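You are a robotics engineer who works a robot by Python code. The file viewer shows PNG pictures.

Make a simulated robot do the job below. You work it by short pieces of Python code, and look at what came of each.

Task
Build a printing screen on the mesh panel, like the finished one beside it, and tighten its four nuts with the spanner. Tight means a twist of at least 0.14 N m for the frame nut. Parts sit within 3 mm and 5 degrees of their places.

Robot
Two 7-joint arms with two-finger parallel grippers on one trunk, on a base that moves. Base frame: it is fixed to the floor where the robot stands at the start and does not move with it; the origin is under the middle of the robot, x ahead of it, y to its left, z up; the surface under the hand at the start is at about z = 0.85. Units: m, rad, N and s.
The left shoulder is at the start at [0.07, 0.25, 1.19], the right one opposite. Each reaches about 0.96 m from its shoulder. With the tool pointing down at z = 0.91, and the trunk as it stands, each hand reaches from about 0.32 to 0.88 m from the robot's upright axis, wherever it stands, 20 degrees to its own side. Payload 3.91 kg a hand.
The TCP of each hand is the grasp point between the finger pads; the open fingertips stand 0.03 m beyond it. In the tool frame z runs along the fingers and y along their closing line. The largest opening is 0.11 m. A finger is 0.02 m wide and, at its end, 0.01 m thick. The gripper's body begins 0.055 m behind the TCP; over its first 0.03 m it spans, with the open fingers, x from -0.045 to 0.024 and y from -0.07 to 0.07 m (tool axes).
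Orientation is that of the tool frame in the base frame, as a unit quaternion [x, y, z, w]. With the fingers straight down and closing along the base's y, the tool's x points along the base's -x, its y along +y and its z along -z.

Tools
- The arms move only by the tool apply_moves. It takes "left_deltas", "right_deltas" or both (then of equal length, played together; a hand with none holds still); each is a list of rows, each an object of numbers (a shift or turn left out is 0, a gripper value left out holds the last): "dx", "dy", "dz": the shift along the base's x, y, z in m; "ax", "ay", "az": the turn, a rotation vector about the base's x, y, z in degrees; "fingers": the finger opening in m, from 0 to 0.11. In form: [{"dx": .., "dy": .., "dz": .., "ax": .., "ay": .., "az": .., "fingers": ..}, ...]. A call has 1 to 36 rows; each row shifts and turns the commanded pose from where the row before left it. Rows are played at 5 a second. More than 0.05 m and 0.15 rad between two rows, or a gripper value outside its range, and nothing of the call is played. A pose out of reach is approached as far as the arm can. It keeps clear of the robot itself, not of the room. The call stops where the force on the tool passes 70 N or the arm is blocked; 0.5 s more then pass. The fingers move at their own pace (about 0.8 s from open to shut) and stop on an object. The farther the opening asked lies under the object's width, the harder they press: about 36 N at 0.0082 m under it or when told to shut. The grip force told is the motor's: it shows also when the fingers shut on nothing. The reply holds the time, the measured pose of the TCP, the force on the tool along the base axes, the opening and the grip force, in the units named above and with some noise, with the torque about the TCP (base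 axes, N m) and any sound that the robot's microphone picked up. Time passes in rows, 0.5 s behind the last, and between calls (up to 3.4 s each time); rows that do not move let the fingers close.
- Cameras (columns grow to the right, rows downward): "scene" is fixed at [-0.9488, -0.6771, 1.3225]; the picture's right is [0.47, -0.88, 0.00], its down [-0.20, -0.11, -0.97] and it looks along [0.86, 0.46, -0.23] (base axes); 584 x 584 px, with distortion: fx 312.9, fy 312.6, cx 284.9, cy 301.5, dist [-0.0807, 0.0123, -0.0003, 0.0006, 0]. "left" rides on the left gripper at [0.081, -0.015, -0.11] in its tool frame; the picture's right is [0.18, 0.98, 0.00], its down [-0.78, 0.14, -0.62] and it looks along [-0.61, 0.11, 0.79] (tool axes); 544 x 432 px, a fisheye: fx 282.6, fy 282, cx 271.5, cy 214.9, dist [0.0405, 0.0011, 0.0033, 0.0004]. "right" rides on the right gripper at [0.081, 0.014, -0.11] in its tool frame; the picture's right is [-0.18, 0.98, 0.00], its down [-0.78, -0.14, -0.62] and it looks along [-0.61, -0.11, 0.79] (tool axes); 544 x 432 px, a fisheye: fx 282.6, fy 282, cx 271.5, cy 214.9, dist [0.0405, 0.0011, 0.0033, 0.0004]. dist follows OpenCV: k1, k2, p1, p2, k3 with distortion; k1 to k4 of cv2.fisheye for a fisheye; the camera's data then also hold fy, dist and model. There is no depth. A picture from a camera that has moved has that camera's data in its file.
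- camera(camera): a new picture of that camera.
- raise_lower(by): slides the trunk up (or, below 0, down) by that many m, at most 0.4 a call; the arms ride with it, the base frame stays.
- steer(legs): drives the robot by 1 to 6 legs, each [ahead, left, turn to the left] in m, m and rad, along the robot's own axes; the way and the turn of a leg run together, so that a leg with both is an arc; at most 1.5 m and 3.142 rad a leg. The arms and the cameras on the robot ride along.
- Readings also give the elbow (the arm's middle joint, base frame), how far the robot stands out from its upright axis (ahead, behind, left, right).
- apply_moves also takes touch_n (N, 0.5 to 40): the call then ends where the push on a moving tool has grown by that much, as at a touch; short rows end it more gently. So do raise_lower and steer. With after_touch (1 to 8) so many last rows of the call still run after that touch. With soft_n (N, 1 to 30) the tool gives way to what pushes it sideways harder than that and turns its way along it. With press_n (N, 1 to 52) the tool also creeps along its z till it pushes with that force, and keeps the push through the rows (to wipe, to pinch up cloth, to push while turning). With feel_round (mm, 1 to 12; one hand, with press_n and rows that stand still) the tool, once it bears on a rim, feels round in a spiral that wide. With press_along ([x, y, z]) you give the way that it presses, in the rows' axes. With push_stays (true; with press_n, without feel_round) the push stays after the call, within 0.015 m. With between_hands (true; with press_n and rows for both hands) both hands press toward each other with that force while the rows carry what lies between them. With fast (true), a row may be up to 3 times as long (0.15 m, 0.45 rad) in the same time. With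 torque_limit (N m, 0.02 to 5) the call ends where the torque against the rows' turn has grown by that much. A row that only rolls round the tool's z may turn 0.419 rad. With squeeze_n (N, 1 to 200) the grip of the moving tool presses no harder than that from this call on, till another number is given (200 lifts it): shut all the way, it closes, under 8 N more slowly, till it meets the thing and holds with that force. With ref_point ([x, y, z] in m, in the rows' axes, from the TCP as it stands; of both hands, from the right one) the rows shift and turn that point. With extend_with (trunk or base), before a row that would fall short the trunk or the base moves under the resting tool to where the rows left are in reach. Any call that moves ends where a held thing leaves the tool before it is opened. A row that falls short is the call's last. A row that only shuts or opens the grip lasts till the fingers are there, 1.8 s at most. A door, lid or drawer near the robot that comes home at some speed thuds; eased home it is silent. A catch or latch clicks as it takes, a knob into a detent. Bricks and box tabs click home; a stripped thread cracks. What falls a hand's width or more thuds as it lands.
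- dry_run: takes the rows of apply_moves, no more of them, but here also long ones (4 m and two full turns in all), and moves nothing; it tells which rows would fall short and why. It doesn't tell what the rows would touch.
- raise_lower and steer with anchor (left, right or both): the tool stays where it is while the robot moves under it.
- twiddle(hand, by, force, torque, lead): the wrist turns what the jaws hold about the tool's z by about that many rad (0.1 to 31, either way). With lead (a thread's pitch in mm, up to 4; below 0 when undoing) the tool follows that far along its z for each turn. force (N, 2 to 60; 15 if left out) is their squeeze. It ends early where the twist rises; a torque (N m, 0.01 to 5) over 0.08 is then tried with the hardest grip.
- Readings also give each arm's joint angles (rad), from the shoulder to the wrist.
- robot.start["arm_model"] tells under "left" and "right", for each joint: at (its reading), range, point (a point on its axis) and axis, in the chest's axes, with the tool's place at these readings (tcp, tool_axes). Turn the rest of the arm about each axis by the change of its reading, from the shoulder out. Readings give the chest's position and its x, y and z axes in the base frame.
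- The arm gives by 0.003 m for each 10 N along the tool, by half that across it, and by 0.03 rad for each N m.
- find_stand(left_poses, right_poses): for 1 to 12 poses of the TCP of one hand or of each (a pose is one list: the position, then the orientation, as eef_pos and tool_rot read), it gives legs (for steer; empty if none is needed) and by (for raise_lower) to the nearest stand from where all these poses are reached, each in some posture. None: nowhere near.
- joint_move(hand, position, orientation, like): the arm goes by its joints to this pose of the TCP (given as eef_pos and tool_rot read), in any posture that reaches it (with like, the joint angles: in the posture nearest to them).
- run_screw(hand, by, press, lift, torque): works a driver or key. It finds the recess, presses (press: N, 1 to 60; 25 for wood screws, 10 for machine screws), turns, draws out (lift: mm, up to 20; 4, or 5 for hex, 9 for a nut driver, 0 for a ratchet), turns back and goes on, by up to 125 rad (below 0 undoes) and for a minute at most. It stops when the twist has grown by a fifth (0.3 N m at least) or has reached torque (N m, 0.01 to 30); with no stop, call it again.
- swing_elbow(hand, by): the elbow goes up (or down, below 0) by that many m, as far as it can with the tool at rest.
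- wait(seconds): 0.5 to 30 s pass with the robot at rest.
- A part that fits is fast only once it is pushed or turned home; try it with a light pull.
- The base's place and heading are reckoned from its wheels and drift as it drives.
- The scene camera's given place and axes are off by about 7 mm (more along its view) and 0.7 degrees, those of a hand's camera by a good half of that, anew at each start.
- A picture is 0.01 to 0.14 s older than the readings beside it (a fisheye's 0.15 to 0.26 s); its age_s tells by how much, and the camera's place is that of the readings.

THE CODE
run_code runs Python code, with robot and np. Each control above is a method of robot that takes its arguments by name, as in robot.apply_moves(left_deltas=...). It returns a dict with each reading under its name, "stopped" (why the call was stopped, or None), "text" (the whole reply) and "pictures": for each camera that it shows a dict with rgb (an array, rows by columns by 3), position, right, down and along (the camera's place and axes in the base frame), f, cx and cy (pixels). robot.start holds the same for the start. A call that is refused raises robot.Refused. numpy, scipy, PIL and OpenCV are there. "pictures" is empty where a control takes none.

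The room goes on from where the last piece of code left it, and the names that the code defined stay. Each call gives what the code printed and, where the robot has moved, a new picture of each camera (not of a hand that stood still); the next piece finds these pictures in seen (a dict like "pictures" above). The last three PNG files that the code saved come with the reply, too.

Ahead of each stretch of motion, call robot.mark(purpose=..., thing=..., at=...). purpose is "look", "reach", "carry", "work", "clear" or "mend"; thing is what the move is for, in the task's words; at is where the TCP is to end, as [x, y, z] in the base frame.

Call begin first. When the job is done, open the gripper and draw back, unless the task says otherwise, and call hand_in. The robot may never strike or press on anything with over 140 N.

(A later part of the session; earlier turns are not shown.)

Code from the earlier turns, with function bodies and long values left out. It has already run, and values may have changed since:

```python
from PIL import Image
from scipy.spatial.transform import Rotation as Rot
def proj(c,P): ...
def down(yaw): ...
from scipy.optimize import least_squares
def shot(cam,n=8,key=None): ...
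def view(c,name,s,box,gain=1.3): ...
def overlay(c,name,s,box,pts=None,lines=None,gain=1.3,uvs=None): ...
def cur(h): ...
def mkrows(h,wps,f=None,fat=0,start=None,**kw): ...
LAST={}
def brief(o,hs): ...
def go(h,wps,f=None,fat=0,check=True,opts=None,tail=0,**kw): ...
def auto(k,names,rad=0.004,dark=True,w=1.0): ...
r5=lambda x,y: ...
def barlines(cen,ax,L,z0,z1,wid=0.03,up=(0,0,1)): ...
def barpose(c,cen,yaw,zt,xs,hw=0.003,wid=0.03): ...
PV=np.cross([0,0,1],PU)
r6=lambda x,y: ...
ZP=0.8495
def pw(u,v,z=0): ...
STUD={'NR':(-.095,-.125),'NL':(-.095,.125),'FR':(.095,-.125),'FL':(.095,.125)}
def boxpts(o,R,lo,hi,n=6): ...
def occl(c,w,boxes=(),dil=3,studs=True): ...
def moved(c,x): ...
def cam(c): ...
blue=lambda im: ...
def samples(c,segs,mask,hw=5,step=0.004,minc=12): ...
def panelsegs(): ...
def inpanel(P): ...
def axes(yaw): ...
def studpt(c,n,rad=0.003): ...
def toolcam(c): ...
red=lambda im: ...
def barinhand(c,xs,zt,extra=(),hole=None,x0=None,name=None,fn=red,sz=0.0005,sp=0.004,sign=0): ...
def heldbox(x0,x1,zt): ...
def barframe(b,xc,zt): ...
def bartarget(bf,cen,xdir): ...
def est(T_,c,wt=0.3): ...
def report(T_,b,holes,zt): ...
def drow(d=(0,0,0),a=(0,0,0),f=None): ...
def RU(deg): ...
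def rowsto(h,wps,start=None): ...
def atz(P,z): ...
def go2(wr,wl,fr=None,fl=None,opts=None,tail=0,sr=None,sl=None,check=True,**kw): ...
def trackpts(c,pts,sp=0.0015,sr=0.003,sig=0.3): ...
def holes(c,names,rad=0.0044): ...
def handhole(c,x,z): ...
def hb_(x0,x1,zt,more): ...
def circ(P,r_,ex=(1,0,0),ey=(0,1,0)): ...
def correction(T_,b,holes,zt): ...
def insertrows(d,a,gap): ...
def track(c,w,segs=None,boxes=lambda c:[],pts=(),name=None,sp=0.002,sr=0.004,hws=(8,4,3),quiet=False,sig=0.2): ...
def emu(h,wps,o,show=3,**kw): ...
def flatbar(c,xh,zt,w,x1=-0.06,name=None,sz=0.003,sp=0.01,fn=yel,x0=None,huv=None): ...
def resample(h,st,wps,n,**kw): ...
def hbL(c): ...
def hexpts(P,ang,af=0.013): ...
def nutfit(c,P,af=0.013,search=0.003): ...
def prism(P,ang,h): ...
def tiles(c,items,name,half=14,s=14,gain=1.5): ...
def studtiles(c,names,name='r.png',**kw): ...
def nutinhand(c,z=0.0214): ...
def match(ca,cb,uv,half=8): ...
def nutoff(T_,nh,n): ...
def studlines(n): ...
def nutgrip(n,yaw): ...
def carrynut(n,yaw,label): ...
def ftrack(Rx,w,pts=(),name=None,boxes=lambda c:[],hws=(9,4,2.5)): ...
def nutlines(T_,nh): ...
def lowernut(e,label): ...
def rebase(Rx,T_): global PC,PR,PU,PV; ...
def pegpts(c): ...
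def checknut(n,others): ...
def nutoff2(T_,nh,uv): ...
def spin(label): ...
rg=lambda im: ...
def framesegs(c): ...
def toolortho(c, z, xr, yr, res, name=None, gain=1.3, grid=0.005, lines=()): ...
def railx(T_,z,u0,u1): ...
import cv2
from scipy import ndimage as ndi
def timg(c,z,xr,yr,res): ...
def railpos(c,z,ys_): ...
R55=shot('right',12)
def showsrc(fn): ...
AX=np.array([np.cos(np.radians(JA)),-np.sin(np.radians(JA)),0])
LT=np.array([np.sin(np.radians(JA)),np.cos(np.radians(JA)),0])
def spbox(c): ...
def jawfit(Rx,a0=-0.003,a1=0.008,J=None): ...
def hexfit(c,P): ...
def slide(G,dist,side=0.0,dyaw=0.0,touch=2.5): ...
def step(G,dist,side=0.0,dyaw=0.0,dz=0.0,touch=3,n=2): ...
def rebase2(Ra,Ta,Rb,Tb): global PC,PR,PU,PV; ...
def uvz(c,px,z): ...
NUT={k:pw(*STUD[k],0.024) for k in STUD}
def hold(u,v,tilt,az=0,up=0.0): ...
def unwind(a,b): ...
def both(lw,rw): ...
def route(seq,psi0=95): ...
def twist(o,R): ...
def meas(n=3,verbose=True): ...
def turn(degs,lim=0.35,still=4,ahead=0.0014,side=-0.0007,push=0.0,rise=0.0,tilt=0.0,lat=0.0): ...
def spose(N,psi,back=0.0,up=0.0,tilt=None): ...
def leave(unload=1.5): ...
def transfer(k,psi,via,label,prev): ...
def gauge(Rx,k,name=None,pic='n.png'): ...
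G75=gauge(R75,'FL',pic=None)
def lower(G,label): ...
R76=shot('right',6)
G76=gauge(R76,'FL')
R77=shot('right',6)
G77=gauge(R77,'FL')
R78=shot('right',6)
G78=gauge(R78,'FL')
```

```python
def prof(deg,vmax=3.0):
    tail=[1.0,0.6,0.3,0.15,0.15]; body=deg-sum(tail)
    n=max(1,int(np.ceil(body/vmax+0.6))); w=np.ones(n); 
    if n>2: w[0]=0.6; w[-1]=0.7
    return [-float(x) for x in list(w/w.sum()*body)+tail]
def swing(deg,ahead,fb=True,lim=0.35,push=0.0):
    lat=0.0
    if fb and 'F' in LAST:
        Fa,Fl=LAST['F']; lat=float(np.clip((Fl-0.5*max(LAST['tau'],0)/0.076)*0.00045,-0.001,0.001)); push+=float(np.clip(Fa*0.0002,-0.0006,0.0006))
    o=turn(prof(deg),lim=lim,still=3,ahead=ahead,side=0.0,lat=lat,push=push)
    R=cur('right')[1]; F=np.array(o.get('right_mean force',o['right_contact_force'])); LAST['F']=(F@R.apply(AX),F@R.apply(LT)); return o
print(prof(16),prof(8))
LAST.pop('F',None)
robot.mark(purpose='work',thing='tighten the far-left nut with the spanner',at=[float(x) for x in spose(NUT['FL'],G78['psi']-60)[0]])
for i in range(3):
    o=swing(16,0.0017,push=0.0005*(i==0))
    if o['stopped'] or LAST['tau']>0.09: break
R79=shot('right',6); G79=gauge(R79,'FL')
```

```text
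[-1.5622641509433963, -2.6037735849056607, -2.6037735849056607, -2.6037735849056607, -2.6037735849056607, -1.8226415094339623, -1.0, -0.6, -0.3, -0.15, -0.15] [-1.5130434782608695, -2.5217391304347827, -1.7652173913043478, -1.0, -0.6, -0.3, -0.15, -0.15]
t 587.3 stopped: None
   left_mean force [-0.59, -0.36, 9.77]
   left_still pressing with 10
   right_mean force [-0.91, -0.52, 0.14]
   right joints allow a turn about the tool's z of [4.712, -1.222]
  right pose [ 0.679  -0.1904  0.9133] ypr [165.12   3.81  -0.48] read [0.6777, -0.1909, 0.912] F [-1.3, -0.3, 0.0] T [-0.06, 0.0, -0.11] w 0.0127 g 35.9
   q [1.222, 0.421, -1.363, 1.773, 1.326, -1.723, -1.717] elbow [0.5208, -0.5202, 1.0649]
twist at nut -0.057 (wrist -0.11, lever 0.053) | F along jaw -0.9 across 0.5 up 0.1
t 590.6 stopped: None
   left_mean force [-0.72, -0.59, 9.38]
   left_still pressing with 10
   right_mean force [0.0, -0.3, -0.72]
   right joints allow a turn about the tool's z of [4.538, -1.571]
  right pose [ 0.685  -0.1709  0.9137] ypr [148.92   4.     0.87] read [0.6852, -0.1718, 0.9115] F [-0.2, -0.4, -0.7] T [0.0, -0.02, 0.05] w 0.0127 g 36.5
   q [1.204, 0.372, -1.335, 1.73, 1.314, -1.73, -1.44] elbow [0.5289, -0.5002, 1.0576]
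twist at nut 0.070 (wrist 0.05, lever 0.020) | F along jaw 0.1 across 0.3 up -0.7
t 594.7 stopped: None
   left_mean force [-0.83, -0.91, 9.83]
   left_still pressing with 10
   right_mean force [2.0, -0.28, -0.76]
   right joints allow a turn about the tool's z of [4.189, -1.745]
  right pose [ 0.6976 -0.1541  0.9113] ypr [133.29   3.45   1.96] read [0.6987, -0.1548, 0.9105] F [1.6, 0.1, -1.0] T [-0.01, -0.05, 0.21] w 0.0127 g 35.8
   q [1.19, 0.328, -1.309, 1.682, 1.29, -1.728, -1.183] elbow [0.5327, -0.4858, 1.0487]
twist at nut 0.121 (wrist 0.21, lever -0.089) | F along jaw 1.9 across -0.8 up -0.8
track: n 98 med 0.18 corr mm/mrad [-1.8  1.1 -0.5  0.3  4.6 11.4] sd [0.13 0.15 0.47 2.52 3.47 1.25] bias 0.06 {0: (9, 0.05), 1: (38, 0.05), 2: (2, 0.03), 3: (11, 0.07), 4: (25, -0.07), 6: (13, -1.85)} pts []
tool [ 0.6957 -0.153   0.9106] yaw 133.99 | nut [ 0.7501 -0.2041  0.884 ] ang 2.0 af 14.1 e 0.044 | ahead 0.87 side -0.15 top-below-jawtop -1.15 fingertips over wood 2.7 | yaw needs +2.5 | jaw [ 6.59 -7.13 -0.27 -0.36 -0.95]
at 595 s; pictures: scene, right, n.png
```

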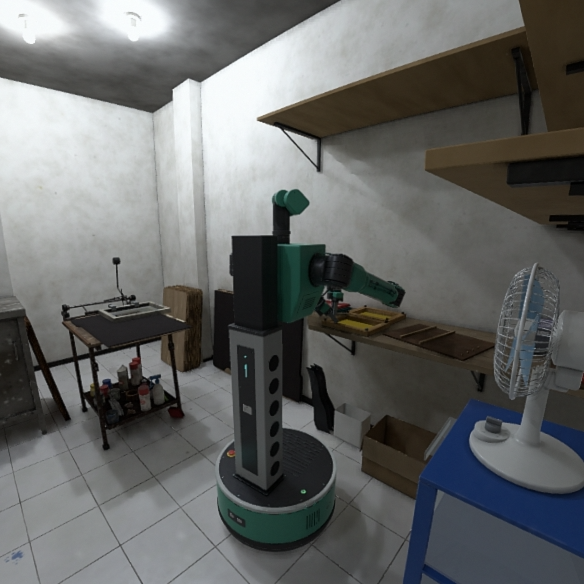

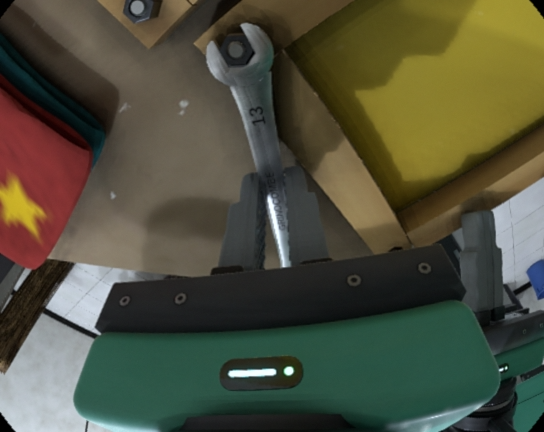

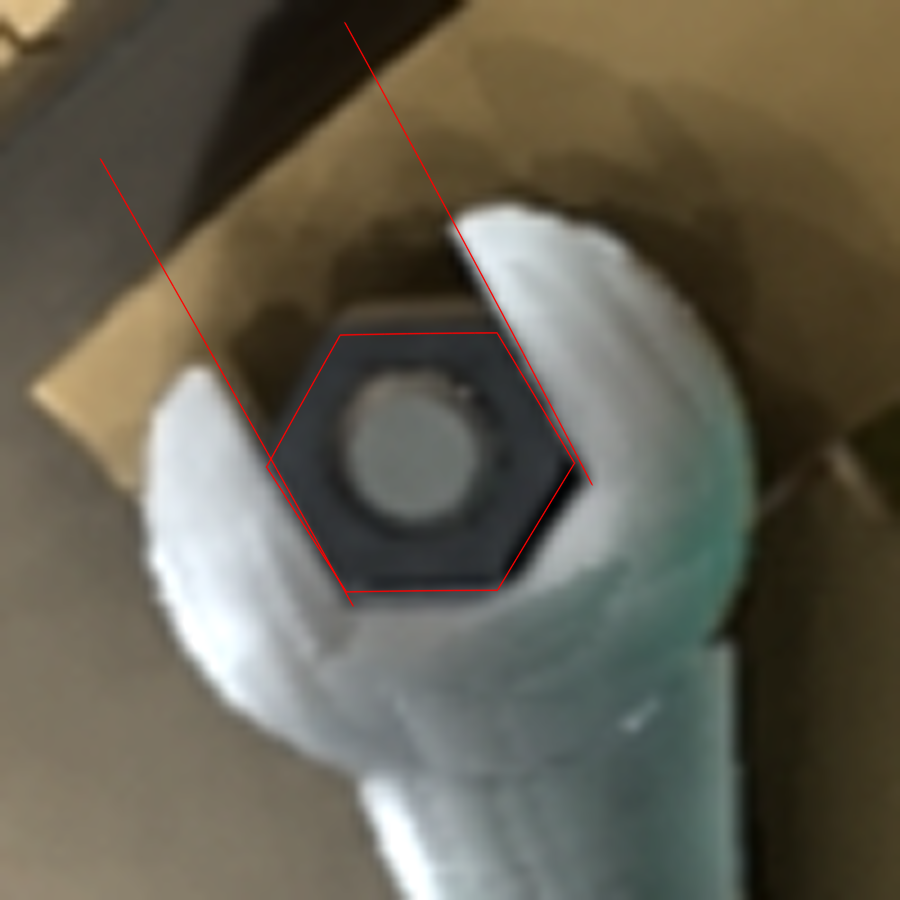

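```python
o=swing(18,0.0011,lim=0.4)
if not o['stopped']:
    o=turn([-0.15,-0.15],still=4,ahead=0.0011,side=0,lat=-0.0002)
R80=shot('right',6); view(R80,'n.png',5,(150,0,330,200),gain=1.5); print(jawfit(R80))
```

```text
t 597.6 stopped: None
   left_mean force [-0.65, -0.72, 9.84]
   left_still pressing with 10
   right_mean force [1.7, -1.6, -0.88]
   right joints allow a turn about the tool's z of [4.014, -2.094]
  right pose [ 0.7166 -0.1395  0.912 ] ypr [115.14   2.63   2.93] read [0.7178, -0.1398, 0.9116] F [1.9, -0.9, -1.2] T [0.01, -0.05, 0.22] w 0.0127 g 36.0
   q [1.176, 0.278, -1.278, 1.611, 1.257, -1.726, -0.902] elbow [0.539, -0.4672, 1.0415]
twist at nut 0.164 (wrist 0.22, lever -0.056) | F along jaw 2.4 across -0.2 up -0.9
t 598.9 stopped: None
   left_mean force [-0.66, -0.67, 9.97]
   left_still pressing with 10
   right_mean force [2.07, -1.81, -1.04]
   right joints allow a turn about the tool's z of [4.014, -2.094]
  right pose [ 0.7166 -0.1394  0.9119] ypr [115.14   2.61   2.91] read [0.7178, -0.1398, 0.9116] F [2.3, -0.7, -1.4] T [-0.02, -0.06, 0.26] w 0.0127 g 36.2
   q [1.176, 0.278, -1.278, 1.611, 1.255, -1.726, -0.902] elbow [0.539, -0.4672, 1.0415]
twist at nut 0.187 (wrist 0.26, lever -0.073) | F along jaw 2.8 across -0.4 up -1.0
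[ 6.42 -7.3  -0.44 -0.27 -0.93]
at 599 s; pictures: scene, right, n.png
```

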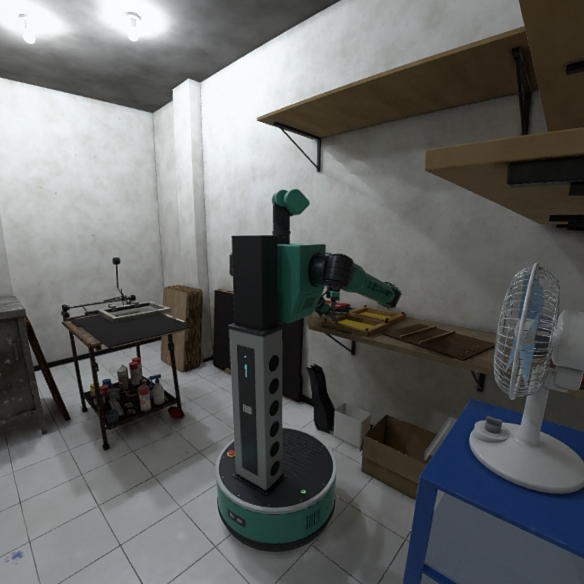

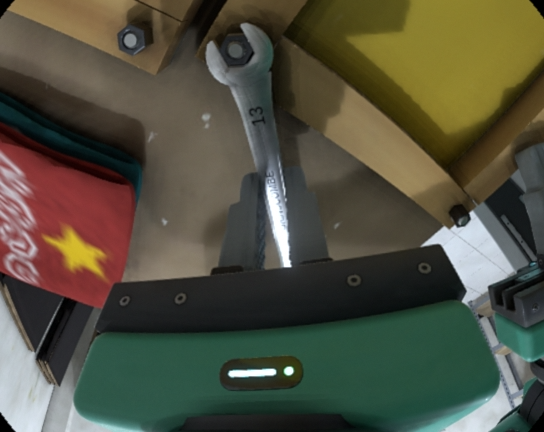

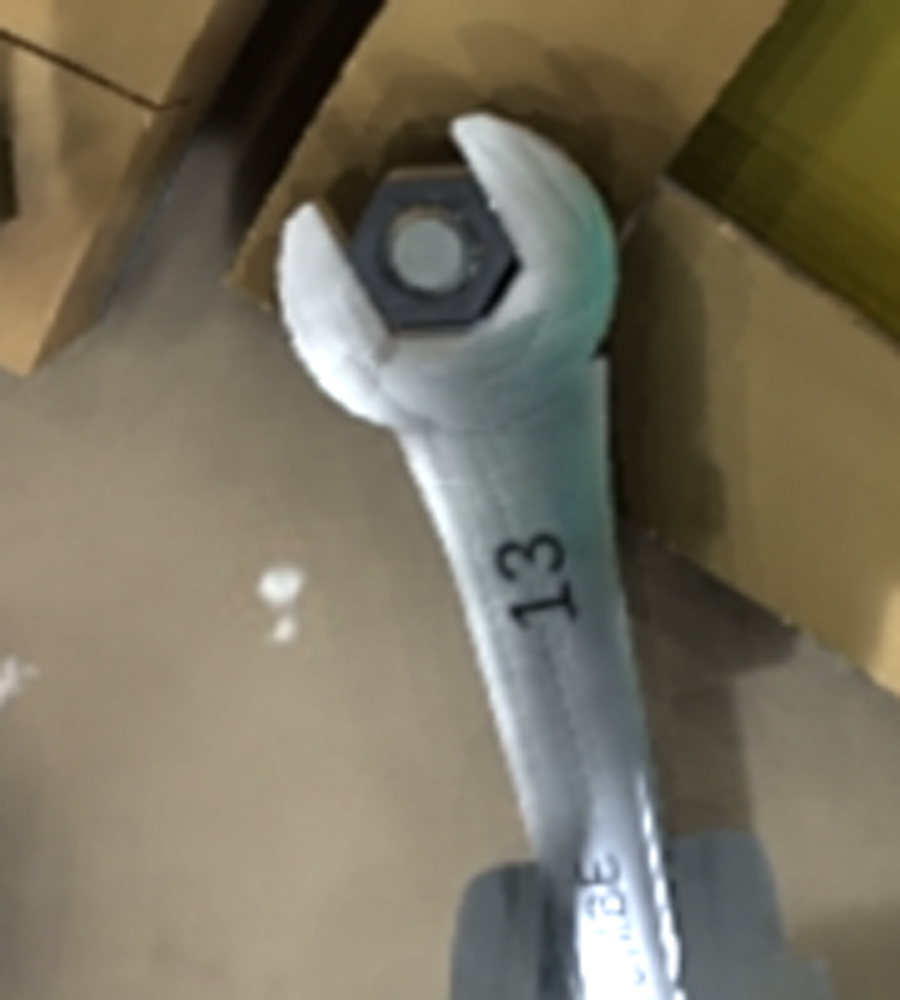

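```python
LAST['F']=(2.8,-0.4)
o=swing(16,0.0009,lim=0.4)
if not o['stopped']: meas(1,False)
```

```text
t 601.8 stopped: None
   left_mean force [-0.49, -1.73, 9.79]
   left_still pressing with 10
   right_mean force [-0.38, 2.91, -0.66]
   right joints allow a turn about the tool's z of [3.84, -2.269]
  right pose [ 0.7376 -0.1329  0.912 ] ypr [99.25  1.63  3.52] read [0.7371, -0.1341, 0.9113] F [0.0, 3.1, -0.4] T [0.01, 0.05, 0.28] w 0.0127 g 35.8
   q [1.168, 0.243, -1.248, 1.543, 1.222, -1.723, -0.67] elbow [0.543, -0.4546, 1.042]
twist at nut 0.263 (wrist 0.28, lever -0.017) | F along jaw -2.7 across -0.9 up -0.7
F [ 0.22  3.35 -0.64] T [0.03 0.01 0.29] left F [-0.8  -1.71  9.29]
twist at nut 0.222 (wrist 0.29, lever -0.068) | F along jaw -2.9 across -1.6 up -0.6
at 602 s; pictures: scene, right
```

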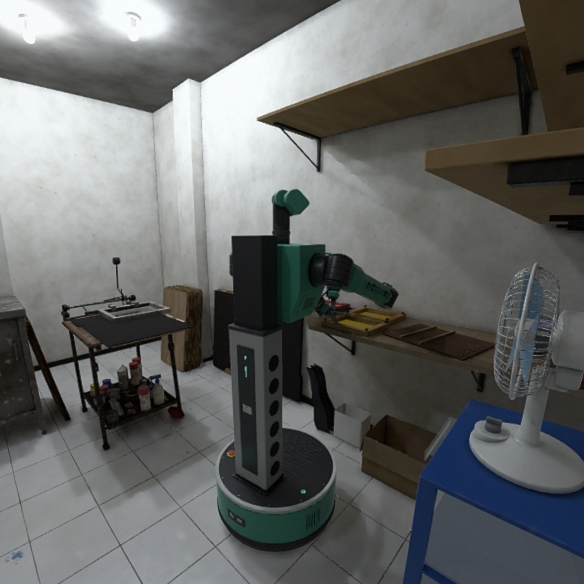

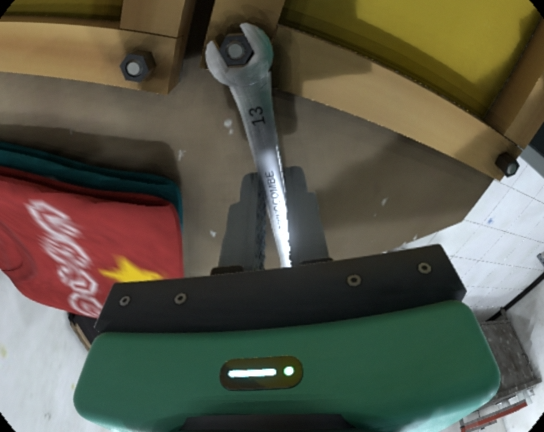

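```python
L26=shot('left',4); TL=ftrack(L26,0.0); p,R=est(TL,L26); print('tips in panel',inpanel(p+R.apply([-0.007,0,0.031])))
for k in ('NL','NR'): print(k,hexfit(TL,atz(pw(*STUD[k]),ZP+0.0345)))
overlay(TL,'n.png',14,(130,212,185,262),lines=[hexpts(atz(pw(*STUD['NL']),ZP+0.0345),55)],gain=2.2)
p0,R0=cur('right')
hA=hold(0.04,0.125,42,-5)
rw1=[(atz(p0,0.95),R0),(pw(0.06,0.0,0.103),down(110)),(pw(-0.04,-0.115,0.103),down(130)),spose(NUT['NR'],155.5,0.017,0.04),spose(NUT['NR'],155.5,0.017,0.018)]
pl,Rl=cur('left')
lw=[(pl+[0,0,0.03],Rl),(hA[0]+[0,0,0.035],hA[1]),hA]
rw2=[spose(NUT['NR'],155.5),spose(NUT['NR'],185),spose(NUT['NR'],140),spose(NUT['NR'],100),spose(NUT['NR'],100,0.017,0.04),spose(NUT['NL'],189.5,0.017,0.04),spose(NUT['NL'],189.5,0.017,0.0)]+[spose(NUT['NL'],y) for y in (189.5,160,130,110,95,80)]
L=[drow()]*len(rw1)+rowsto('left',lw)+[drow()]*len(rw2)
Rr=rowsto('right',rw1)+[drow()]*len(lw)+rowsto('right',rw2,start=rw1[-1])
print(len(rw1),len(lw),len(rw2),robot.dry_run(left_deltas=L,right_deltas=Rr)['text'])
```

```text
track: n 196 med 0.1 corr mm/mrad [-2.   1.5 -0.7  5.2  2.7  6.9] sd [0.1  0.16 0.34 1.99 1.84 0.61] bias 0.08 {0: (4, -0.3), 1: (34, -0.07), 3: (39, -0.03), 4: (44, -0.03), 5: (14, 0.15), 6: (41, 0.0), 7: (20, 0.1)} pts []
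tips in panel [-0.0956  0.054   0.0283]
NL (array([ 0.5694, -0.1447,  0.884 ]), np.float64(8.40552379560826), np.float64(0.014923668109227201), np.float64(0.07892909794911171))
NR (array([ 0.4923, -0.3834,  0.884 ]), np.float64(11.272861688673723), np.float64(0.013131489084970444), np.float64(0.06288417874447455))
5 3 13 right hand would fall short: row 4, 5, 6, 7, 8, 9, 10, 11, 12 (row 4: joint 4 at its end (1 is at the shoulder); short by 0.05 m and 0.14 rad; another posture of the arm reaches the last pose; with extend_with the robot looks for a place from which the rows are in reach)
at 602 s; pictures: scene, n.png
```

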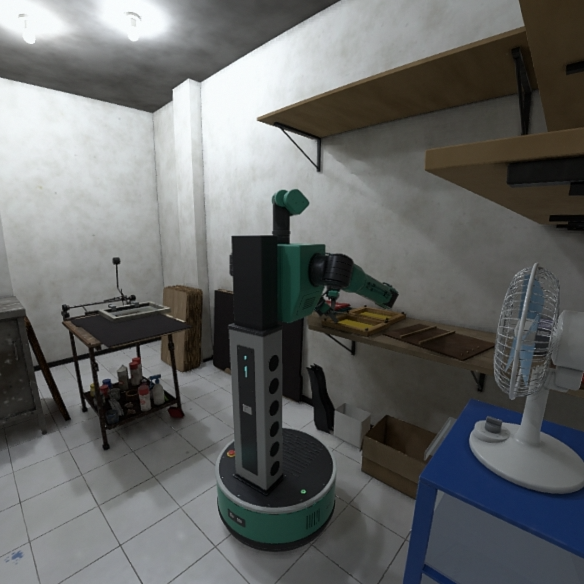

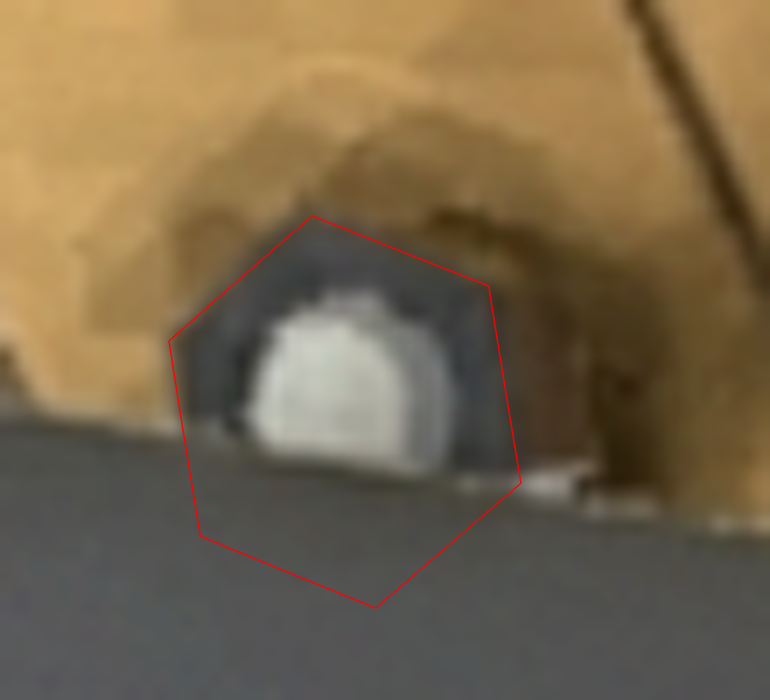

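```python
from scipy.spatial.transform import Slerp
def timed(p0,R0,keys,N,hw=1.2):
    T=np.array([0]+[k[0] for k in keys],float); P=np.array([p0]+[k[1] for k in keys]); sl=Slerp(T,Rot.concatenate([R0]+[k[2] for k in keys])); out=[]
    for t in range(1,N+1):
        t=min(t,T[-1]); h=min(hw,t,T[-1]-t); tt=np.clip(t+np.linspace(-h,h,9),0,T[-1])
        out.append((np.array([np.interp(tt,T,P[:,k]).mean() for k in range(3)]),sl([t])[0]))
    return out
def tdown(psi): return spose([0,0,0],psi)[1]
exit_rows,st=leave()
hv=spose(NUT['NL'],189.5,0.0165,0.018); pl,Rl=cur('left'); hA=hold(0.04,0.125,42,-5); hA=(hA[0]+[0,0,0.004],hA[1])
N=22
WR=timed(st[0],st[1],[(2,atz(st[0],0.95),st[1]),(8,pw(0.06,0.04,0.103),tdown(130)),(13,pw(-0.06,0.01,0.103),tdown(165)),(19,hv[0]+[0,0,0.022],hv[1]),(22,hv[0],hv[1])],N)
Rm=hold(0,0,42,35)[1]
WL=timed(pl,Rl,[(3,pl+[0,0,0.04],Rl),(8,pw(-0.14,0.19,0.11),Rm),(14,pw(-0.01,0.22,0.10),hold(0,0,42,10)[1]),(19,hA[0]+[0,0,0.022]+0.01*PV,hA[1]),(22,hA[0]+[0,0,0.007],hA[1])],N)
def lpts(p,R):
    Q=[[x,y,z] for x in (-.011,.011) for y in (-.015,.015) for z in (.0335,.01,-.02,-.05)]+[[x,y,z] for x in (-.045,-.01,.024) for y in (-.07,-.035,0,.035,.07) for z in (-.055,-.085,-.12)]+[[x,y,z] for x in (.05,.11) for y in (-.045,.03) for z in (-.09,-.14)]
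    return p+R.apply(Q)
def rpts(p,R):
    Q=[[x,0,0.025] for x in np.linspace(-.088,.088,10)]+[[x,y,z] for x in (-.045,-.01,.024) for y in (-.07,-.035,0,.035,.07) for z in (-.055,-.085,-.12)]+[[x,y,z] for x in (.05,.11) for y in (-.03,.045) for z in (-.09,-.14)]
    return p+R.apply(Q)
from scipy.spatial.distance import cdist
print([round(cdist(lpts(*a),rpts(*b)).min(),3) for a,b in zip(WL,WR)])
print([(y,round(cdist(lpts(*hA),rpts(*spose(NUT['NL'],y))).min(),3)) for y in (189.5,160,130,110,95,80)])
Rr=exit_rows+rowsto('right',WR,start=st); L=[drow()]*len(exit_rows)+rowsto('left',WL)
rw2=[spose(NUT['NL'],189.5,0.018,0.0)]+[spose(NUT['NL'],y) for y in (189.5,160,130,110,95,80)]
print(len(Rr),robot.dry_run(left_deltas=L+[drow((0,0,-0.007))]+[drow()]*6,right_deltas=Rr+rowsto('right',rw2,start=hv))['text'])
print(max(np.linalg.norm([r_['dx'],r_['dy'],r_['dz']]) for r_ in Rr+L),max(np.linalg.norm([r_['ax'],r_['ay'],r_['az']]) for r_ in Rr+L))
```

```text
[np.float64(0.08), np.float64(0.075), np.float64(0.061), np.float64(0.052), np.float64(0.064), np.float64(0.087), np.float64(0.092), np.float64(0.105), np.float64(0.113), np.float64(0.106), np.float64(0.097), np.float64(0.092), np.float64(0.101), np.float64(0.094), np.float64(0.09), np.float64(0.063), np.float64(0.04), np.float64(0.057), np.float64(0.065), np.float64(0.066), np.float64(0.064), np.float64(0.062)]
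[(189.5, np.float64(0.046)), (160, np.float64(0.042)), (130, np.float64(0.051)), (110, np.float64(0.047)), (95, np.float64(0.027)), (80, np.float64(0.014))]
27 every row is in reach
0.02675357365601396 7.0000000000000036
at 602 s; pictures: scene
```

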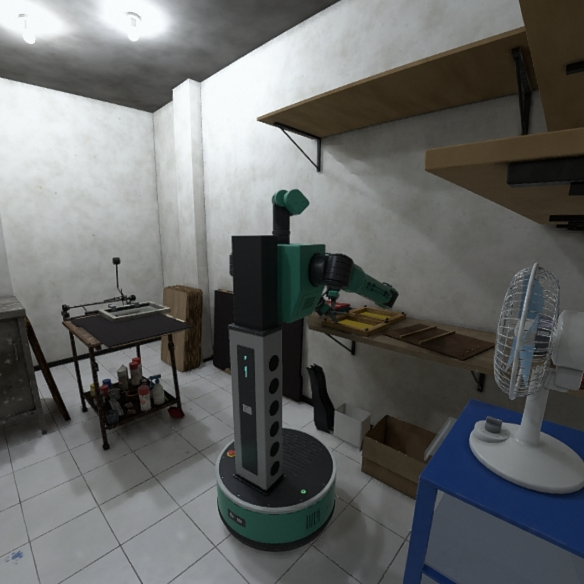

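```python
robot.mark(purpose='carry',thing='spanner off the far-left nut, to the near-left nut; left hand to the left bar',at=[float(x) for x in hv[0]])
o=robot.apply_moves(right_deltas=exit_rows)
if o['stopped']: brief(o,['right'])
else:
    o=robot.apply_moves(right_deltas=rowsto('right',WR,start=st),left_deltas=rowsto('left',WL)); brief(o,['left','right'])
    L27=shot('left',4); TL=ftrack(L27,0.0,name='t.png'); p,R=est(TL,L27); print('tips in panel',inpanel(p+R.apply([-0.007,0,0.031])))
    R81=shot('right',6); G81=gauge(R81,'NL',name='t2.png')
```

```text
t 609.4 stopped: None
   left joints allow a turn about the tool's z of [2.094, -4.887]
   right joints allow a turn about the tool's z of [4.538, -1.396]
  left pose [ 0.7082 -0.1769  0.9071] ypr [ 72.59  15.27 -39.42] read [0.7083, -0.1785, 0.9079] F [0.1, -0.3, 0.3] T [0.0, -0.01, -0.01] w 0.0 g 25.1
   q [1.564, 0.443, -1.915, 1.625, -0.944, 0.717, -1.035] elbow [0.6525, 0.2697, 1.1776]
  right pose [ 0.4852 -0.1669  0.9308] ypr [-171.2     3.82   -1.58] read [0.4857, -0.1678, 0.9287] F [0.7, -0.9, -0.2] T [0.0, 0.05, 0.0] w 0.0125 g 36.6
   q [1.309, 0.456, -1.552, 2.314, 1.398, -1.679, -1.585] elbow [0.5246, -0.5298, 1.0925]
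track: n 178 med 0.1 corr mm/mrad [  5.3   3.1   1.9   3.2 -11.7 -10.2] sd [0.16 0.14 0.27 1.8  2.15 0.8 ] bias -0.16 {0: (27, -0.1), 1: (29, 0.05), 2: (36, -0.07), 3: (21, 0.23), 4: (40, 0.04), 6: (25, 0.11)} pts []
tips in panel [0.0478 0.1279 0.0317]
track: n 109 med 0.09 corr mm/mrad [  6.7   2.8  -2.9  -1.9   0.1 -12.7] sd [0.3  0.33 1.2  4.14 4.88 0.73] bias -0.01 {3: (2, -0.04), 4: (52, -0.02), 6: (55, 0.01)} pts []
tool [ 0.4918 -0.1641  0.9279] yaw 188.02 | nut [ 0.5697 -0.1468  0.884 ] ang 50.8 af 13.1 e 0.052 | ahead 7.67 side -1.26 top-below-jawtop 15.48 fingertips over wood 20.0 | yaw needs -2.7 | jaw [ 7.35 -6.64  0.36 -0.08 15.06]
at 609 s; pictures: scene, right, left, t.png, t2.png, n.png
```

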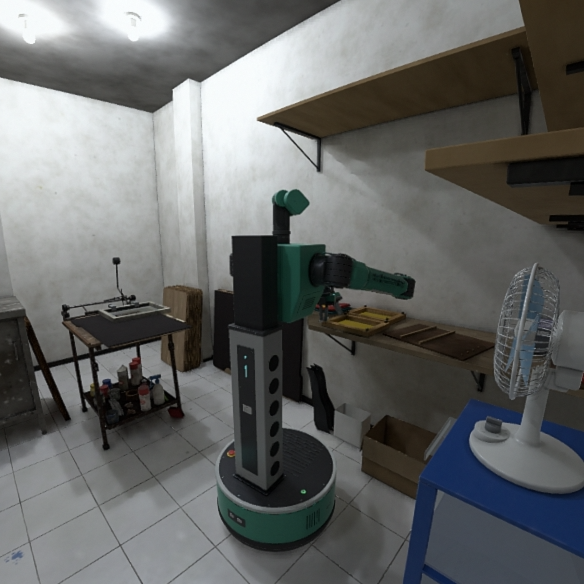

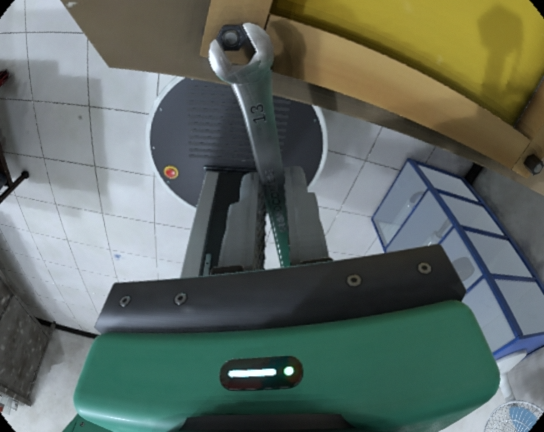

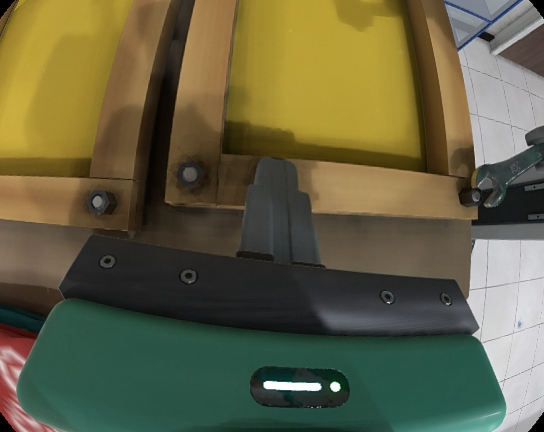

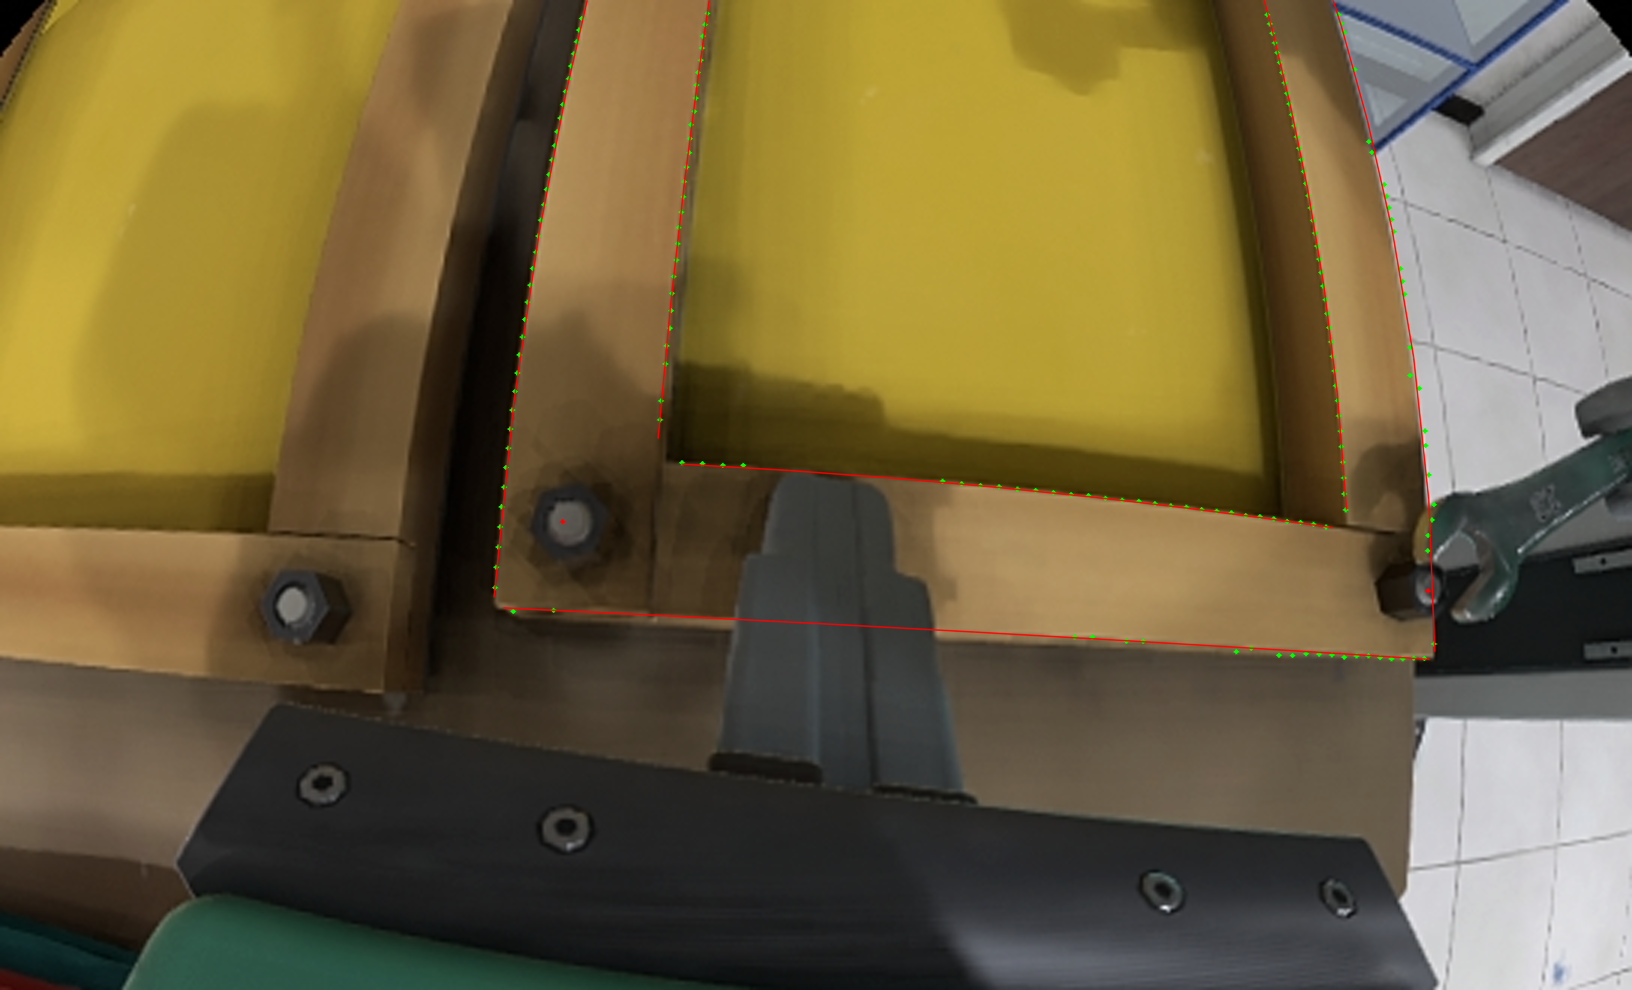

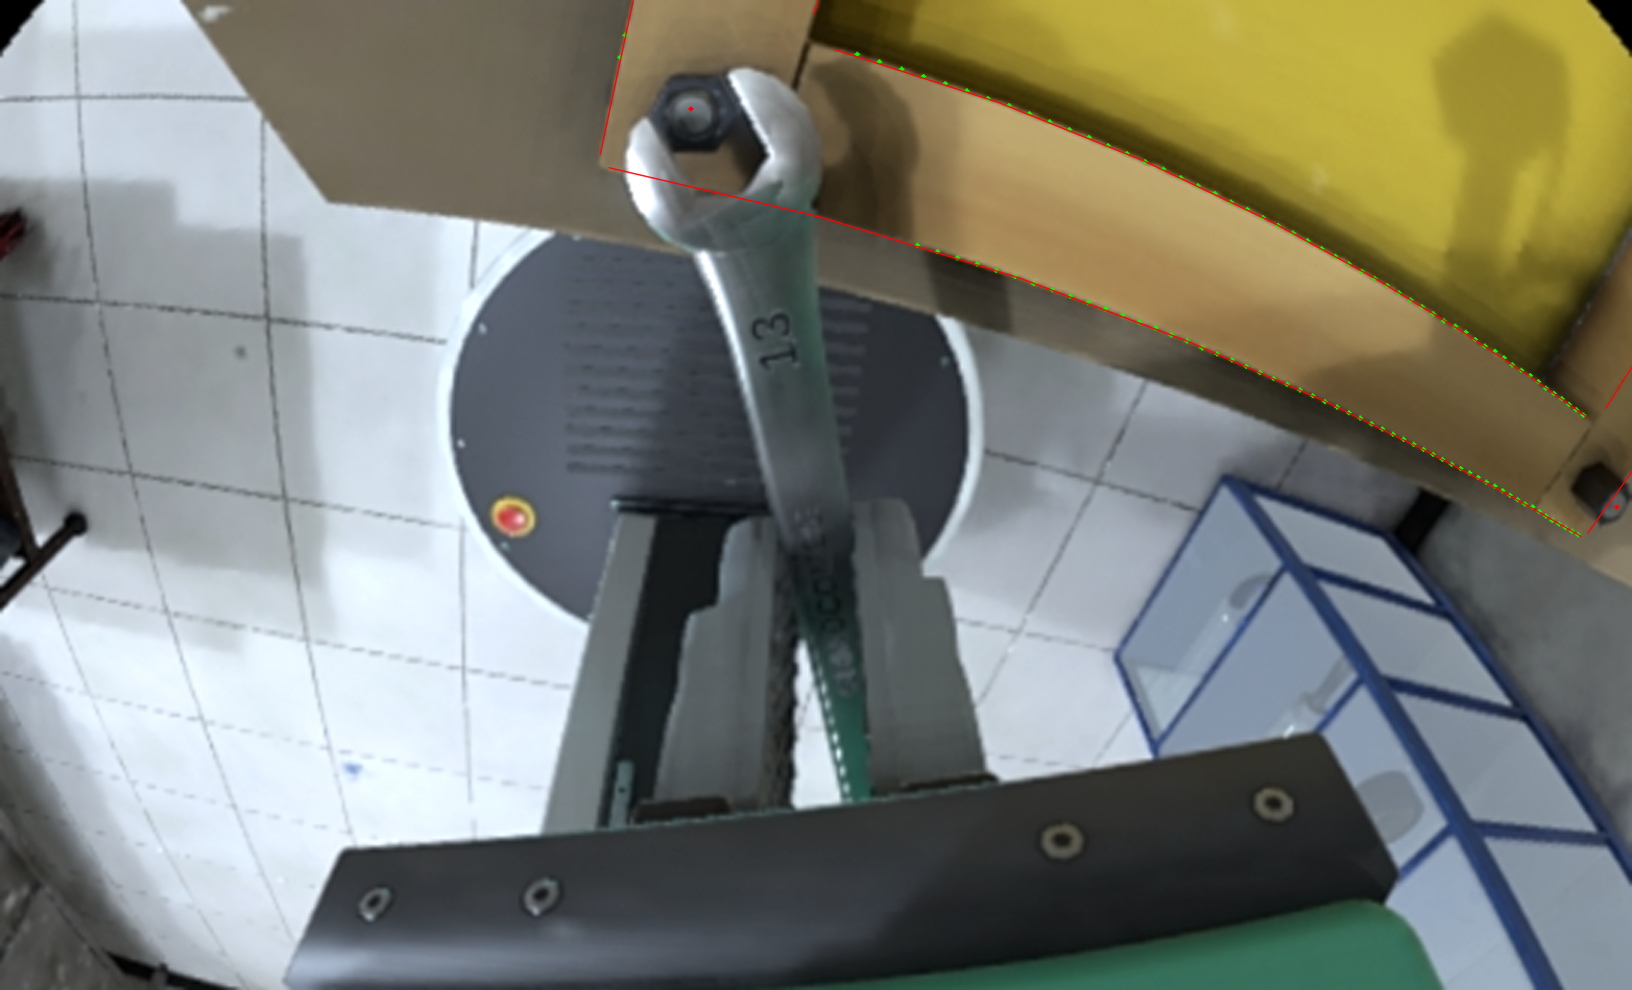

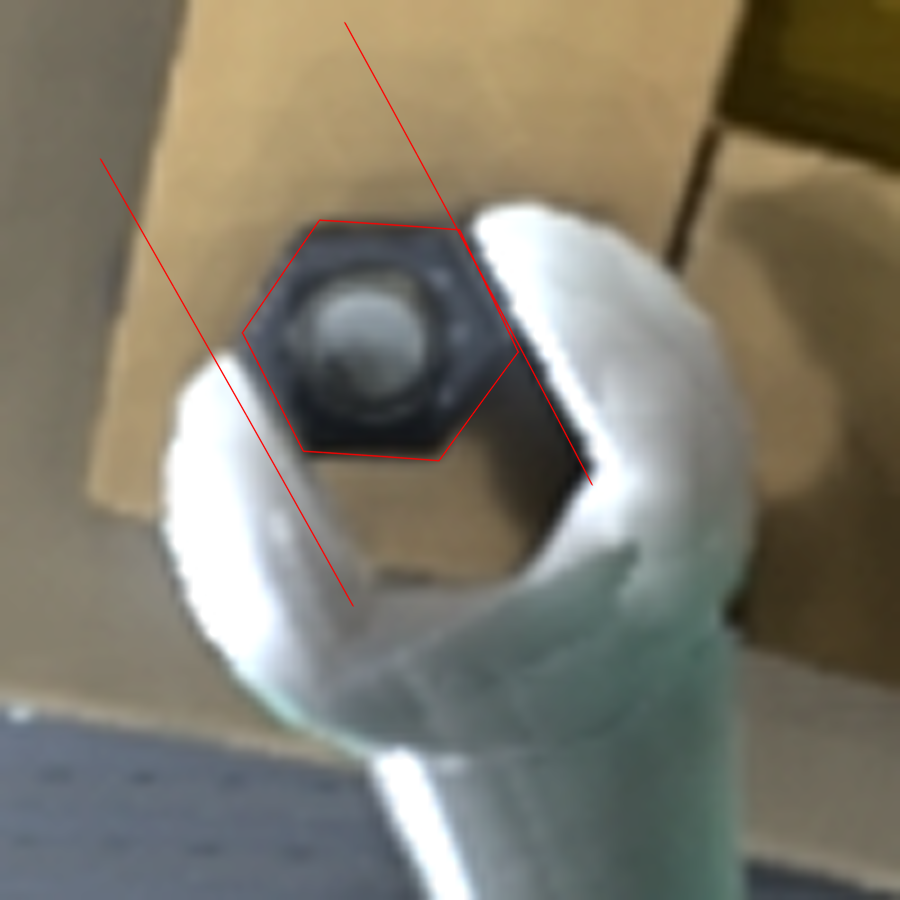

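```python
L27=shot('left',10); TL=ftrack(L27,0.0)
Nn,ang,af,e=hexfit(TL,atz(pw(*STUD['FL']),ZP+0.0345)); print('FL now',inpanel(Nn),ang,af,e)
overlay(TL,'n.png',12,(165,150,215,200),lines=[hexpts(Nn,ang),hexpts(Nn,27.6)],gain=2.2)
print('model NL nut now',uvz(TL,(97.3,201.5),0.036))
T80=ftrack(R80,0.0127,boxes=spbox); print('before',uvz(T80,(130.5,39.5),0.036),uvz(G79['T'],(137.5,9),0.036))
R81=shot('right',12)
a=toolortho(R81,0.0226,(0.0,0.1),(-0.03,0.025),0.0001,'to.png',gain=1.3,grid=0.005)
b=toolortho(R76,0.0226,(0.0,0.1),(-0.03,0.025),0.0001,'to0.png',gain=1.3,grid=0.005)
Image.fromarray(np.hstack([np.array(Image.open('to0.png')),np.array(Image.open('to.png'))])).save('to.png')
```

```text
track: n 180 med 0.1 corr mm/mrad [  5.3   3.1   2.    3.  -12.4 -10.3] sd [0.16 0.14 0.26 1.77 2.04 0.84] bias -0.19 {0: (27, -0.11), 1: (29, 0.02), 2: (36, -0.06), 3: (20, 0.23), 4: (40, 0.03), 6: (28, 0.09)} pts []
FL now [0.0942 0.1246 0.0345] 27.99800576770595 0.01300539697190221 0.02492419942089293
model NL nut now [0.147  0.1425 0.036 ]
track: n 104 med 0.11 corr mm/mrad [-2.   0.5 -1.4  2.8  3.4  7.5] sd [0.14 0.19 0.48 3.58 2.79 1.14] bias 0.03 {0: (4, 0.04), 1: (37, -0.04), 2: (2, 0.09), 3: (37, 0.02), 4: (15, -0.08), 6: (9, -0.04)} pts []
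before [0.1385 0.1427 0.036 ] [0.1376 0.1441 0.036 ]
at 609 s; pictures: n.png, to0.png, to.png
```

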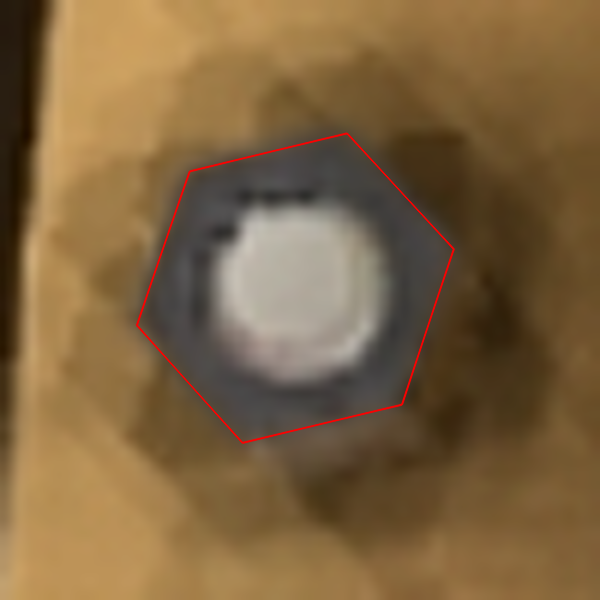

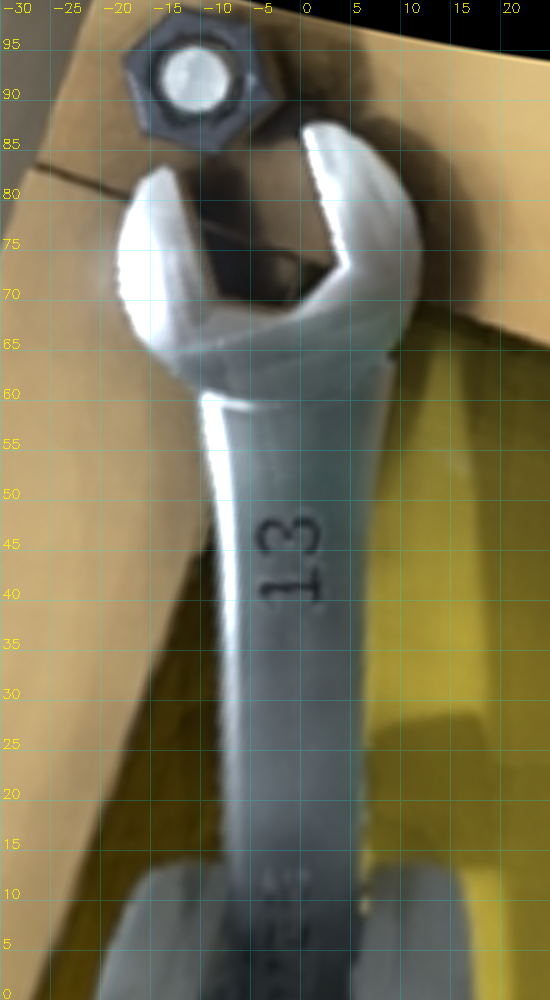

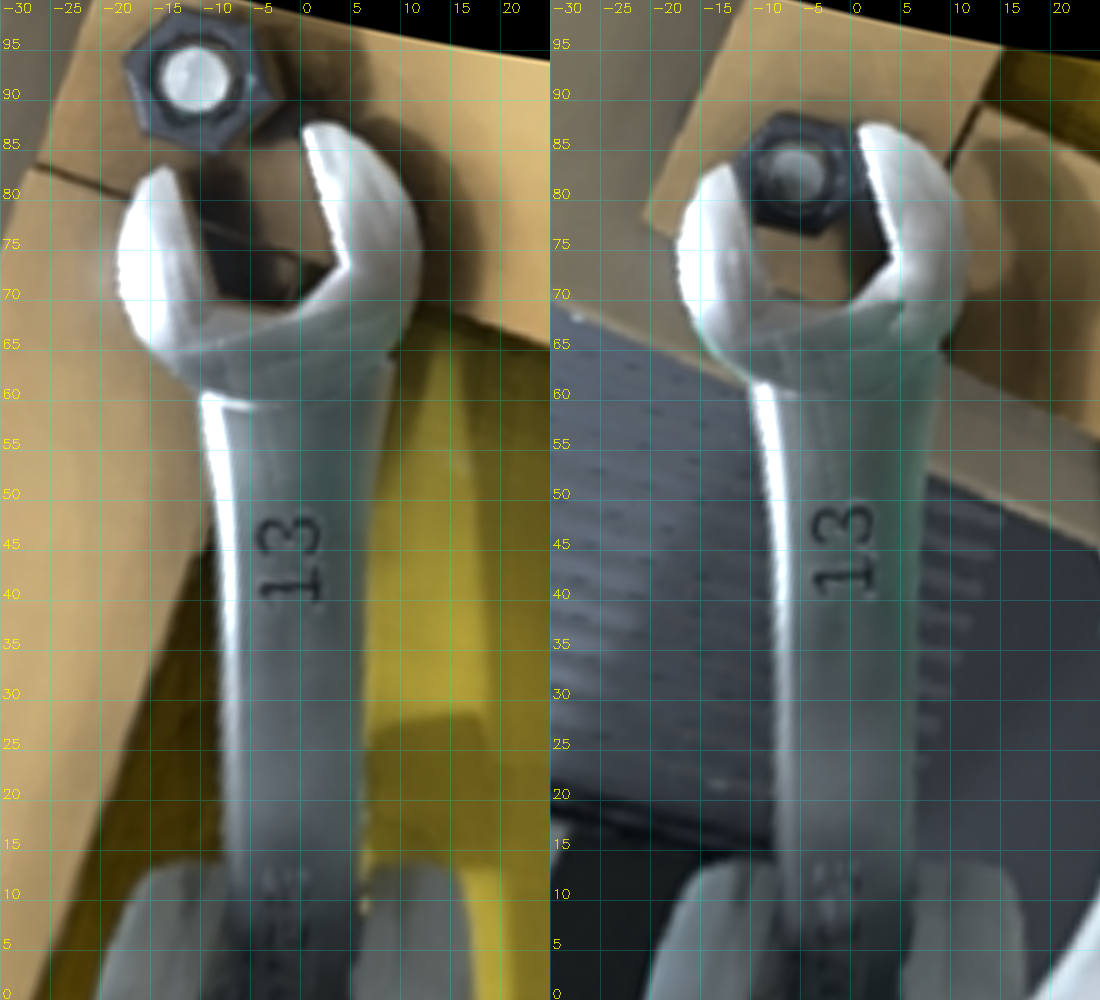

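```python
def spimg(c,x,xr,yr,res=0.0002,z=0.0232):
    th,dx,dy,yw,dz=x
    Q=Rot.from_euler('y',-th)*Rot.from_euler('z',yw); xs=np.arange(xr[1],xr[0],-res); ys=np.arange(yr[0],yr[1],res); X,Y=np.meshgrid(xs,ys,indexing='ij')
    P=np.stack([X,Y,np.full_like(X,z-0.0255)],-1).reshape(-1,3); P=Q.apply(P)+[dx,dy,0.0255+dz]
    uv=proj(toolcam(c),P).reshape(X.shape+(2,)).astype(np.float32)
    return cv2.remap(c['rgbf'].astype(np.float32),uv[...,0],uv[...,1],cv2.INTER_CUBIC)
def hp_(im):
    g=np.log(np.maximum(im[...,2],0)+10); g=ndi.gaussian_filter(g,1.5)-ndi.gaussian_filter(g,8); return (g-g.mean())/g.std()
REG=[((0.038,0.051),(-0.0055,0.0035)),((-0.022,0.014),(-0.0045,0.002)),((0.064,0.0885),(-0.0195,0.013))]
def gm(im):
    g=np.log(np.maximum(im[...,2],0)+10); g=ndi.gaussian_gradient_magnitude(g,2.0); return (g-g.mean())/g.std()
for ref,nm in ((R55,'R55'),(R76,'R76'),(R80,'R80')):
    A_=[ (hp_ if i<2 else gm)(spimg(ref,[0]*5,*r_)) for i,r_ in enumerate(REG)]
    def f(x): return np.concatenate([((hp_ if i<2 else gm)(spimg(R81,list(x)+[0],*r_))-A_[i]).ravel()/np.sqrt(A_[i].size) for i,r_ in enumerate(REG)])
    s=least_squares(f,[np.radians(4),0.0003,-0.0003,0],x_scale=[0.02,3e-4,3e-4,0.005],diff_step=None,method='trf',jac=lambda x:np.array([(f(x+d)-f(x-d))/(2*d.sum()) for d in np.diag([0.004,5e-5,5e-5,0.001])]).T)
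    print(nm,'tilt %.2f dx %.2f dy %.2f yaw %.2f cost %.2f'%(np.degrees(s.x[0]),s.x[1]*1e3,s.x[2]*1e3,np.degrees(s.x[3]),s.cost))
view(L27,'l.png',12,(455,150,535,220),gain=2.0)
```

```text
R55 tilt 4.63 dx 0.32 dy 0.15 yaw -0.70 cost 1.31
R76 tilt 4.07 dx 0.15 dy 0.03 yaw -0.07 cost 0.74
R80 tilt 3.93 dx 0.11 dy 0.01 yaw 0.35 cost 1.28
at 609 s; pictures: l.png
```

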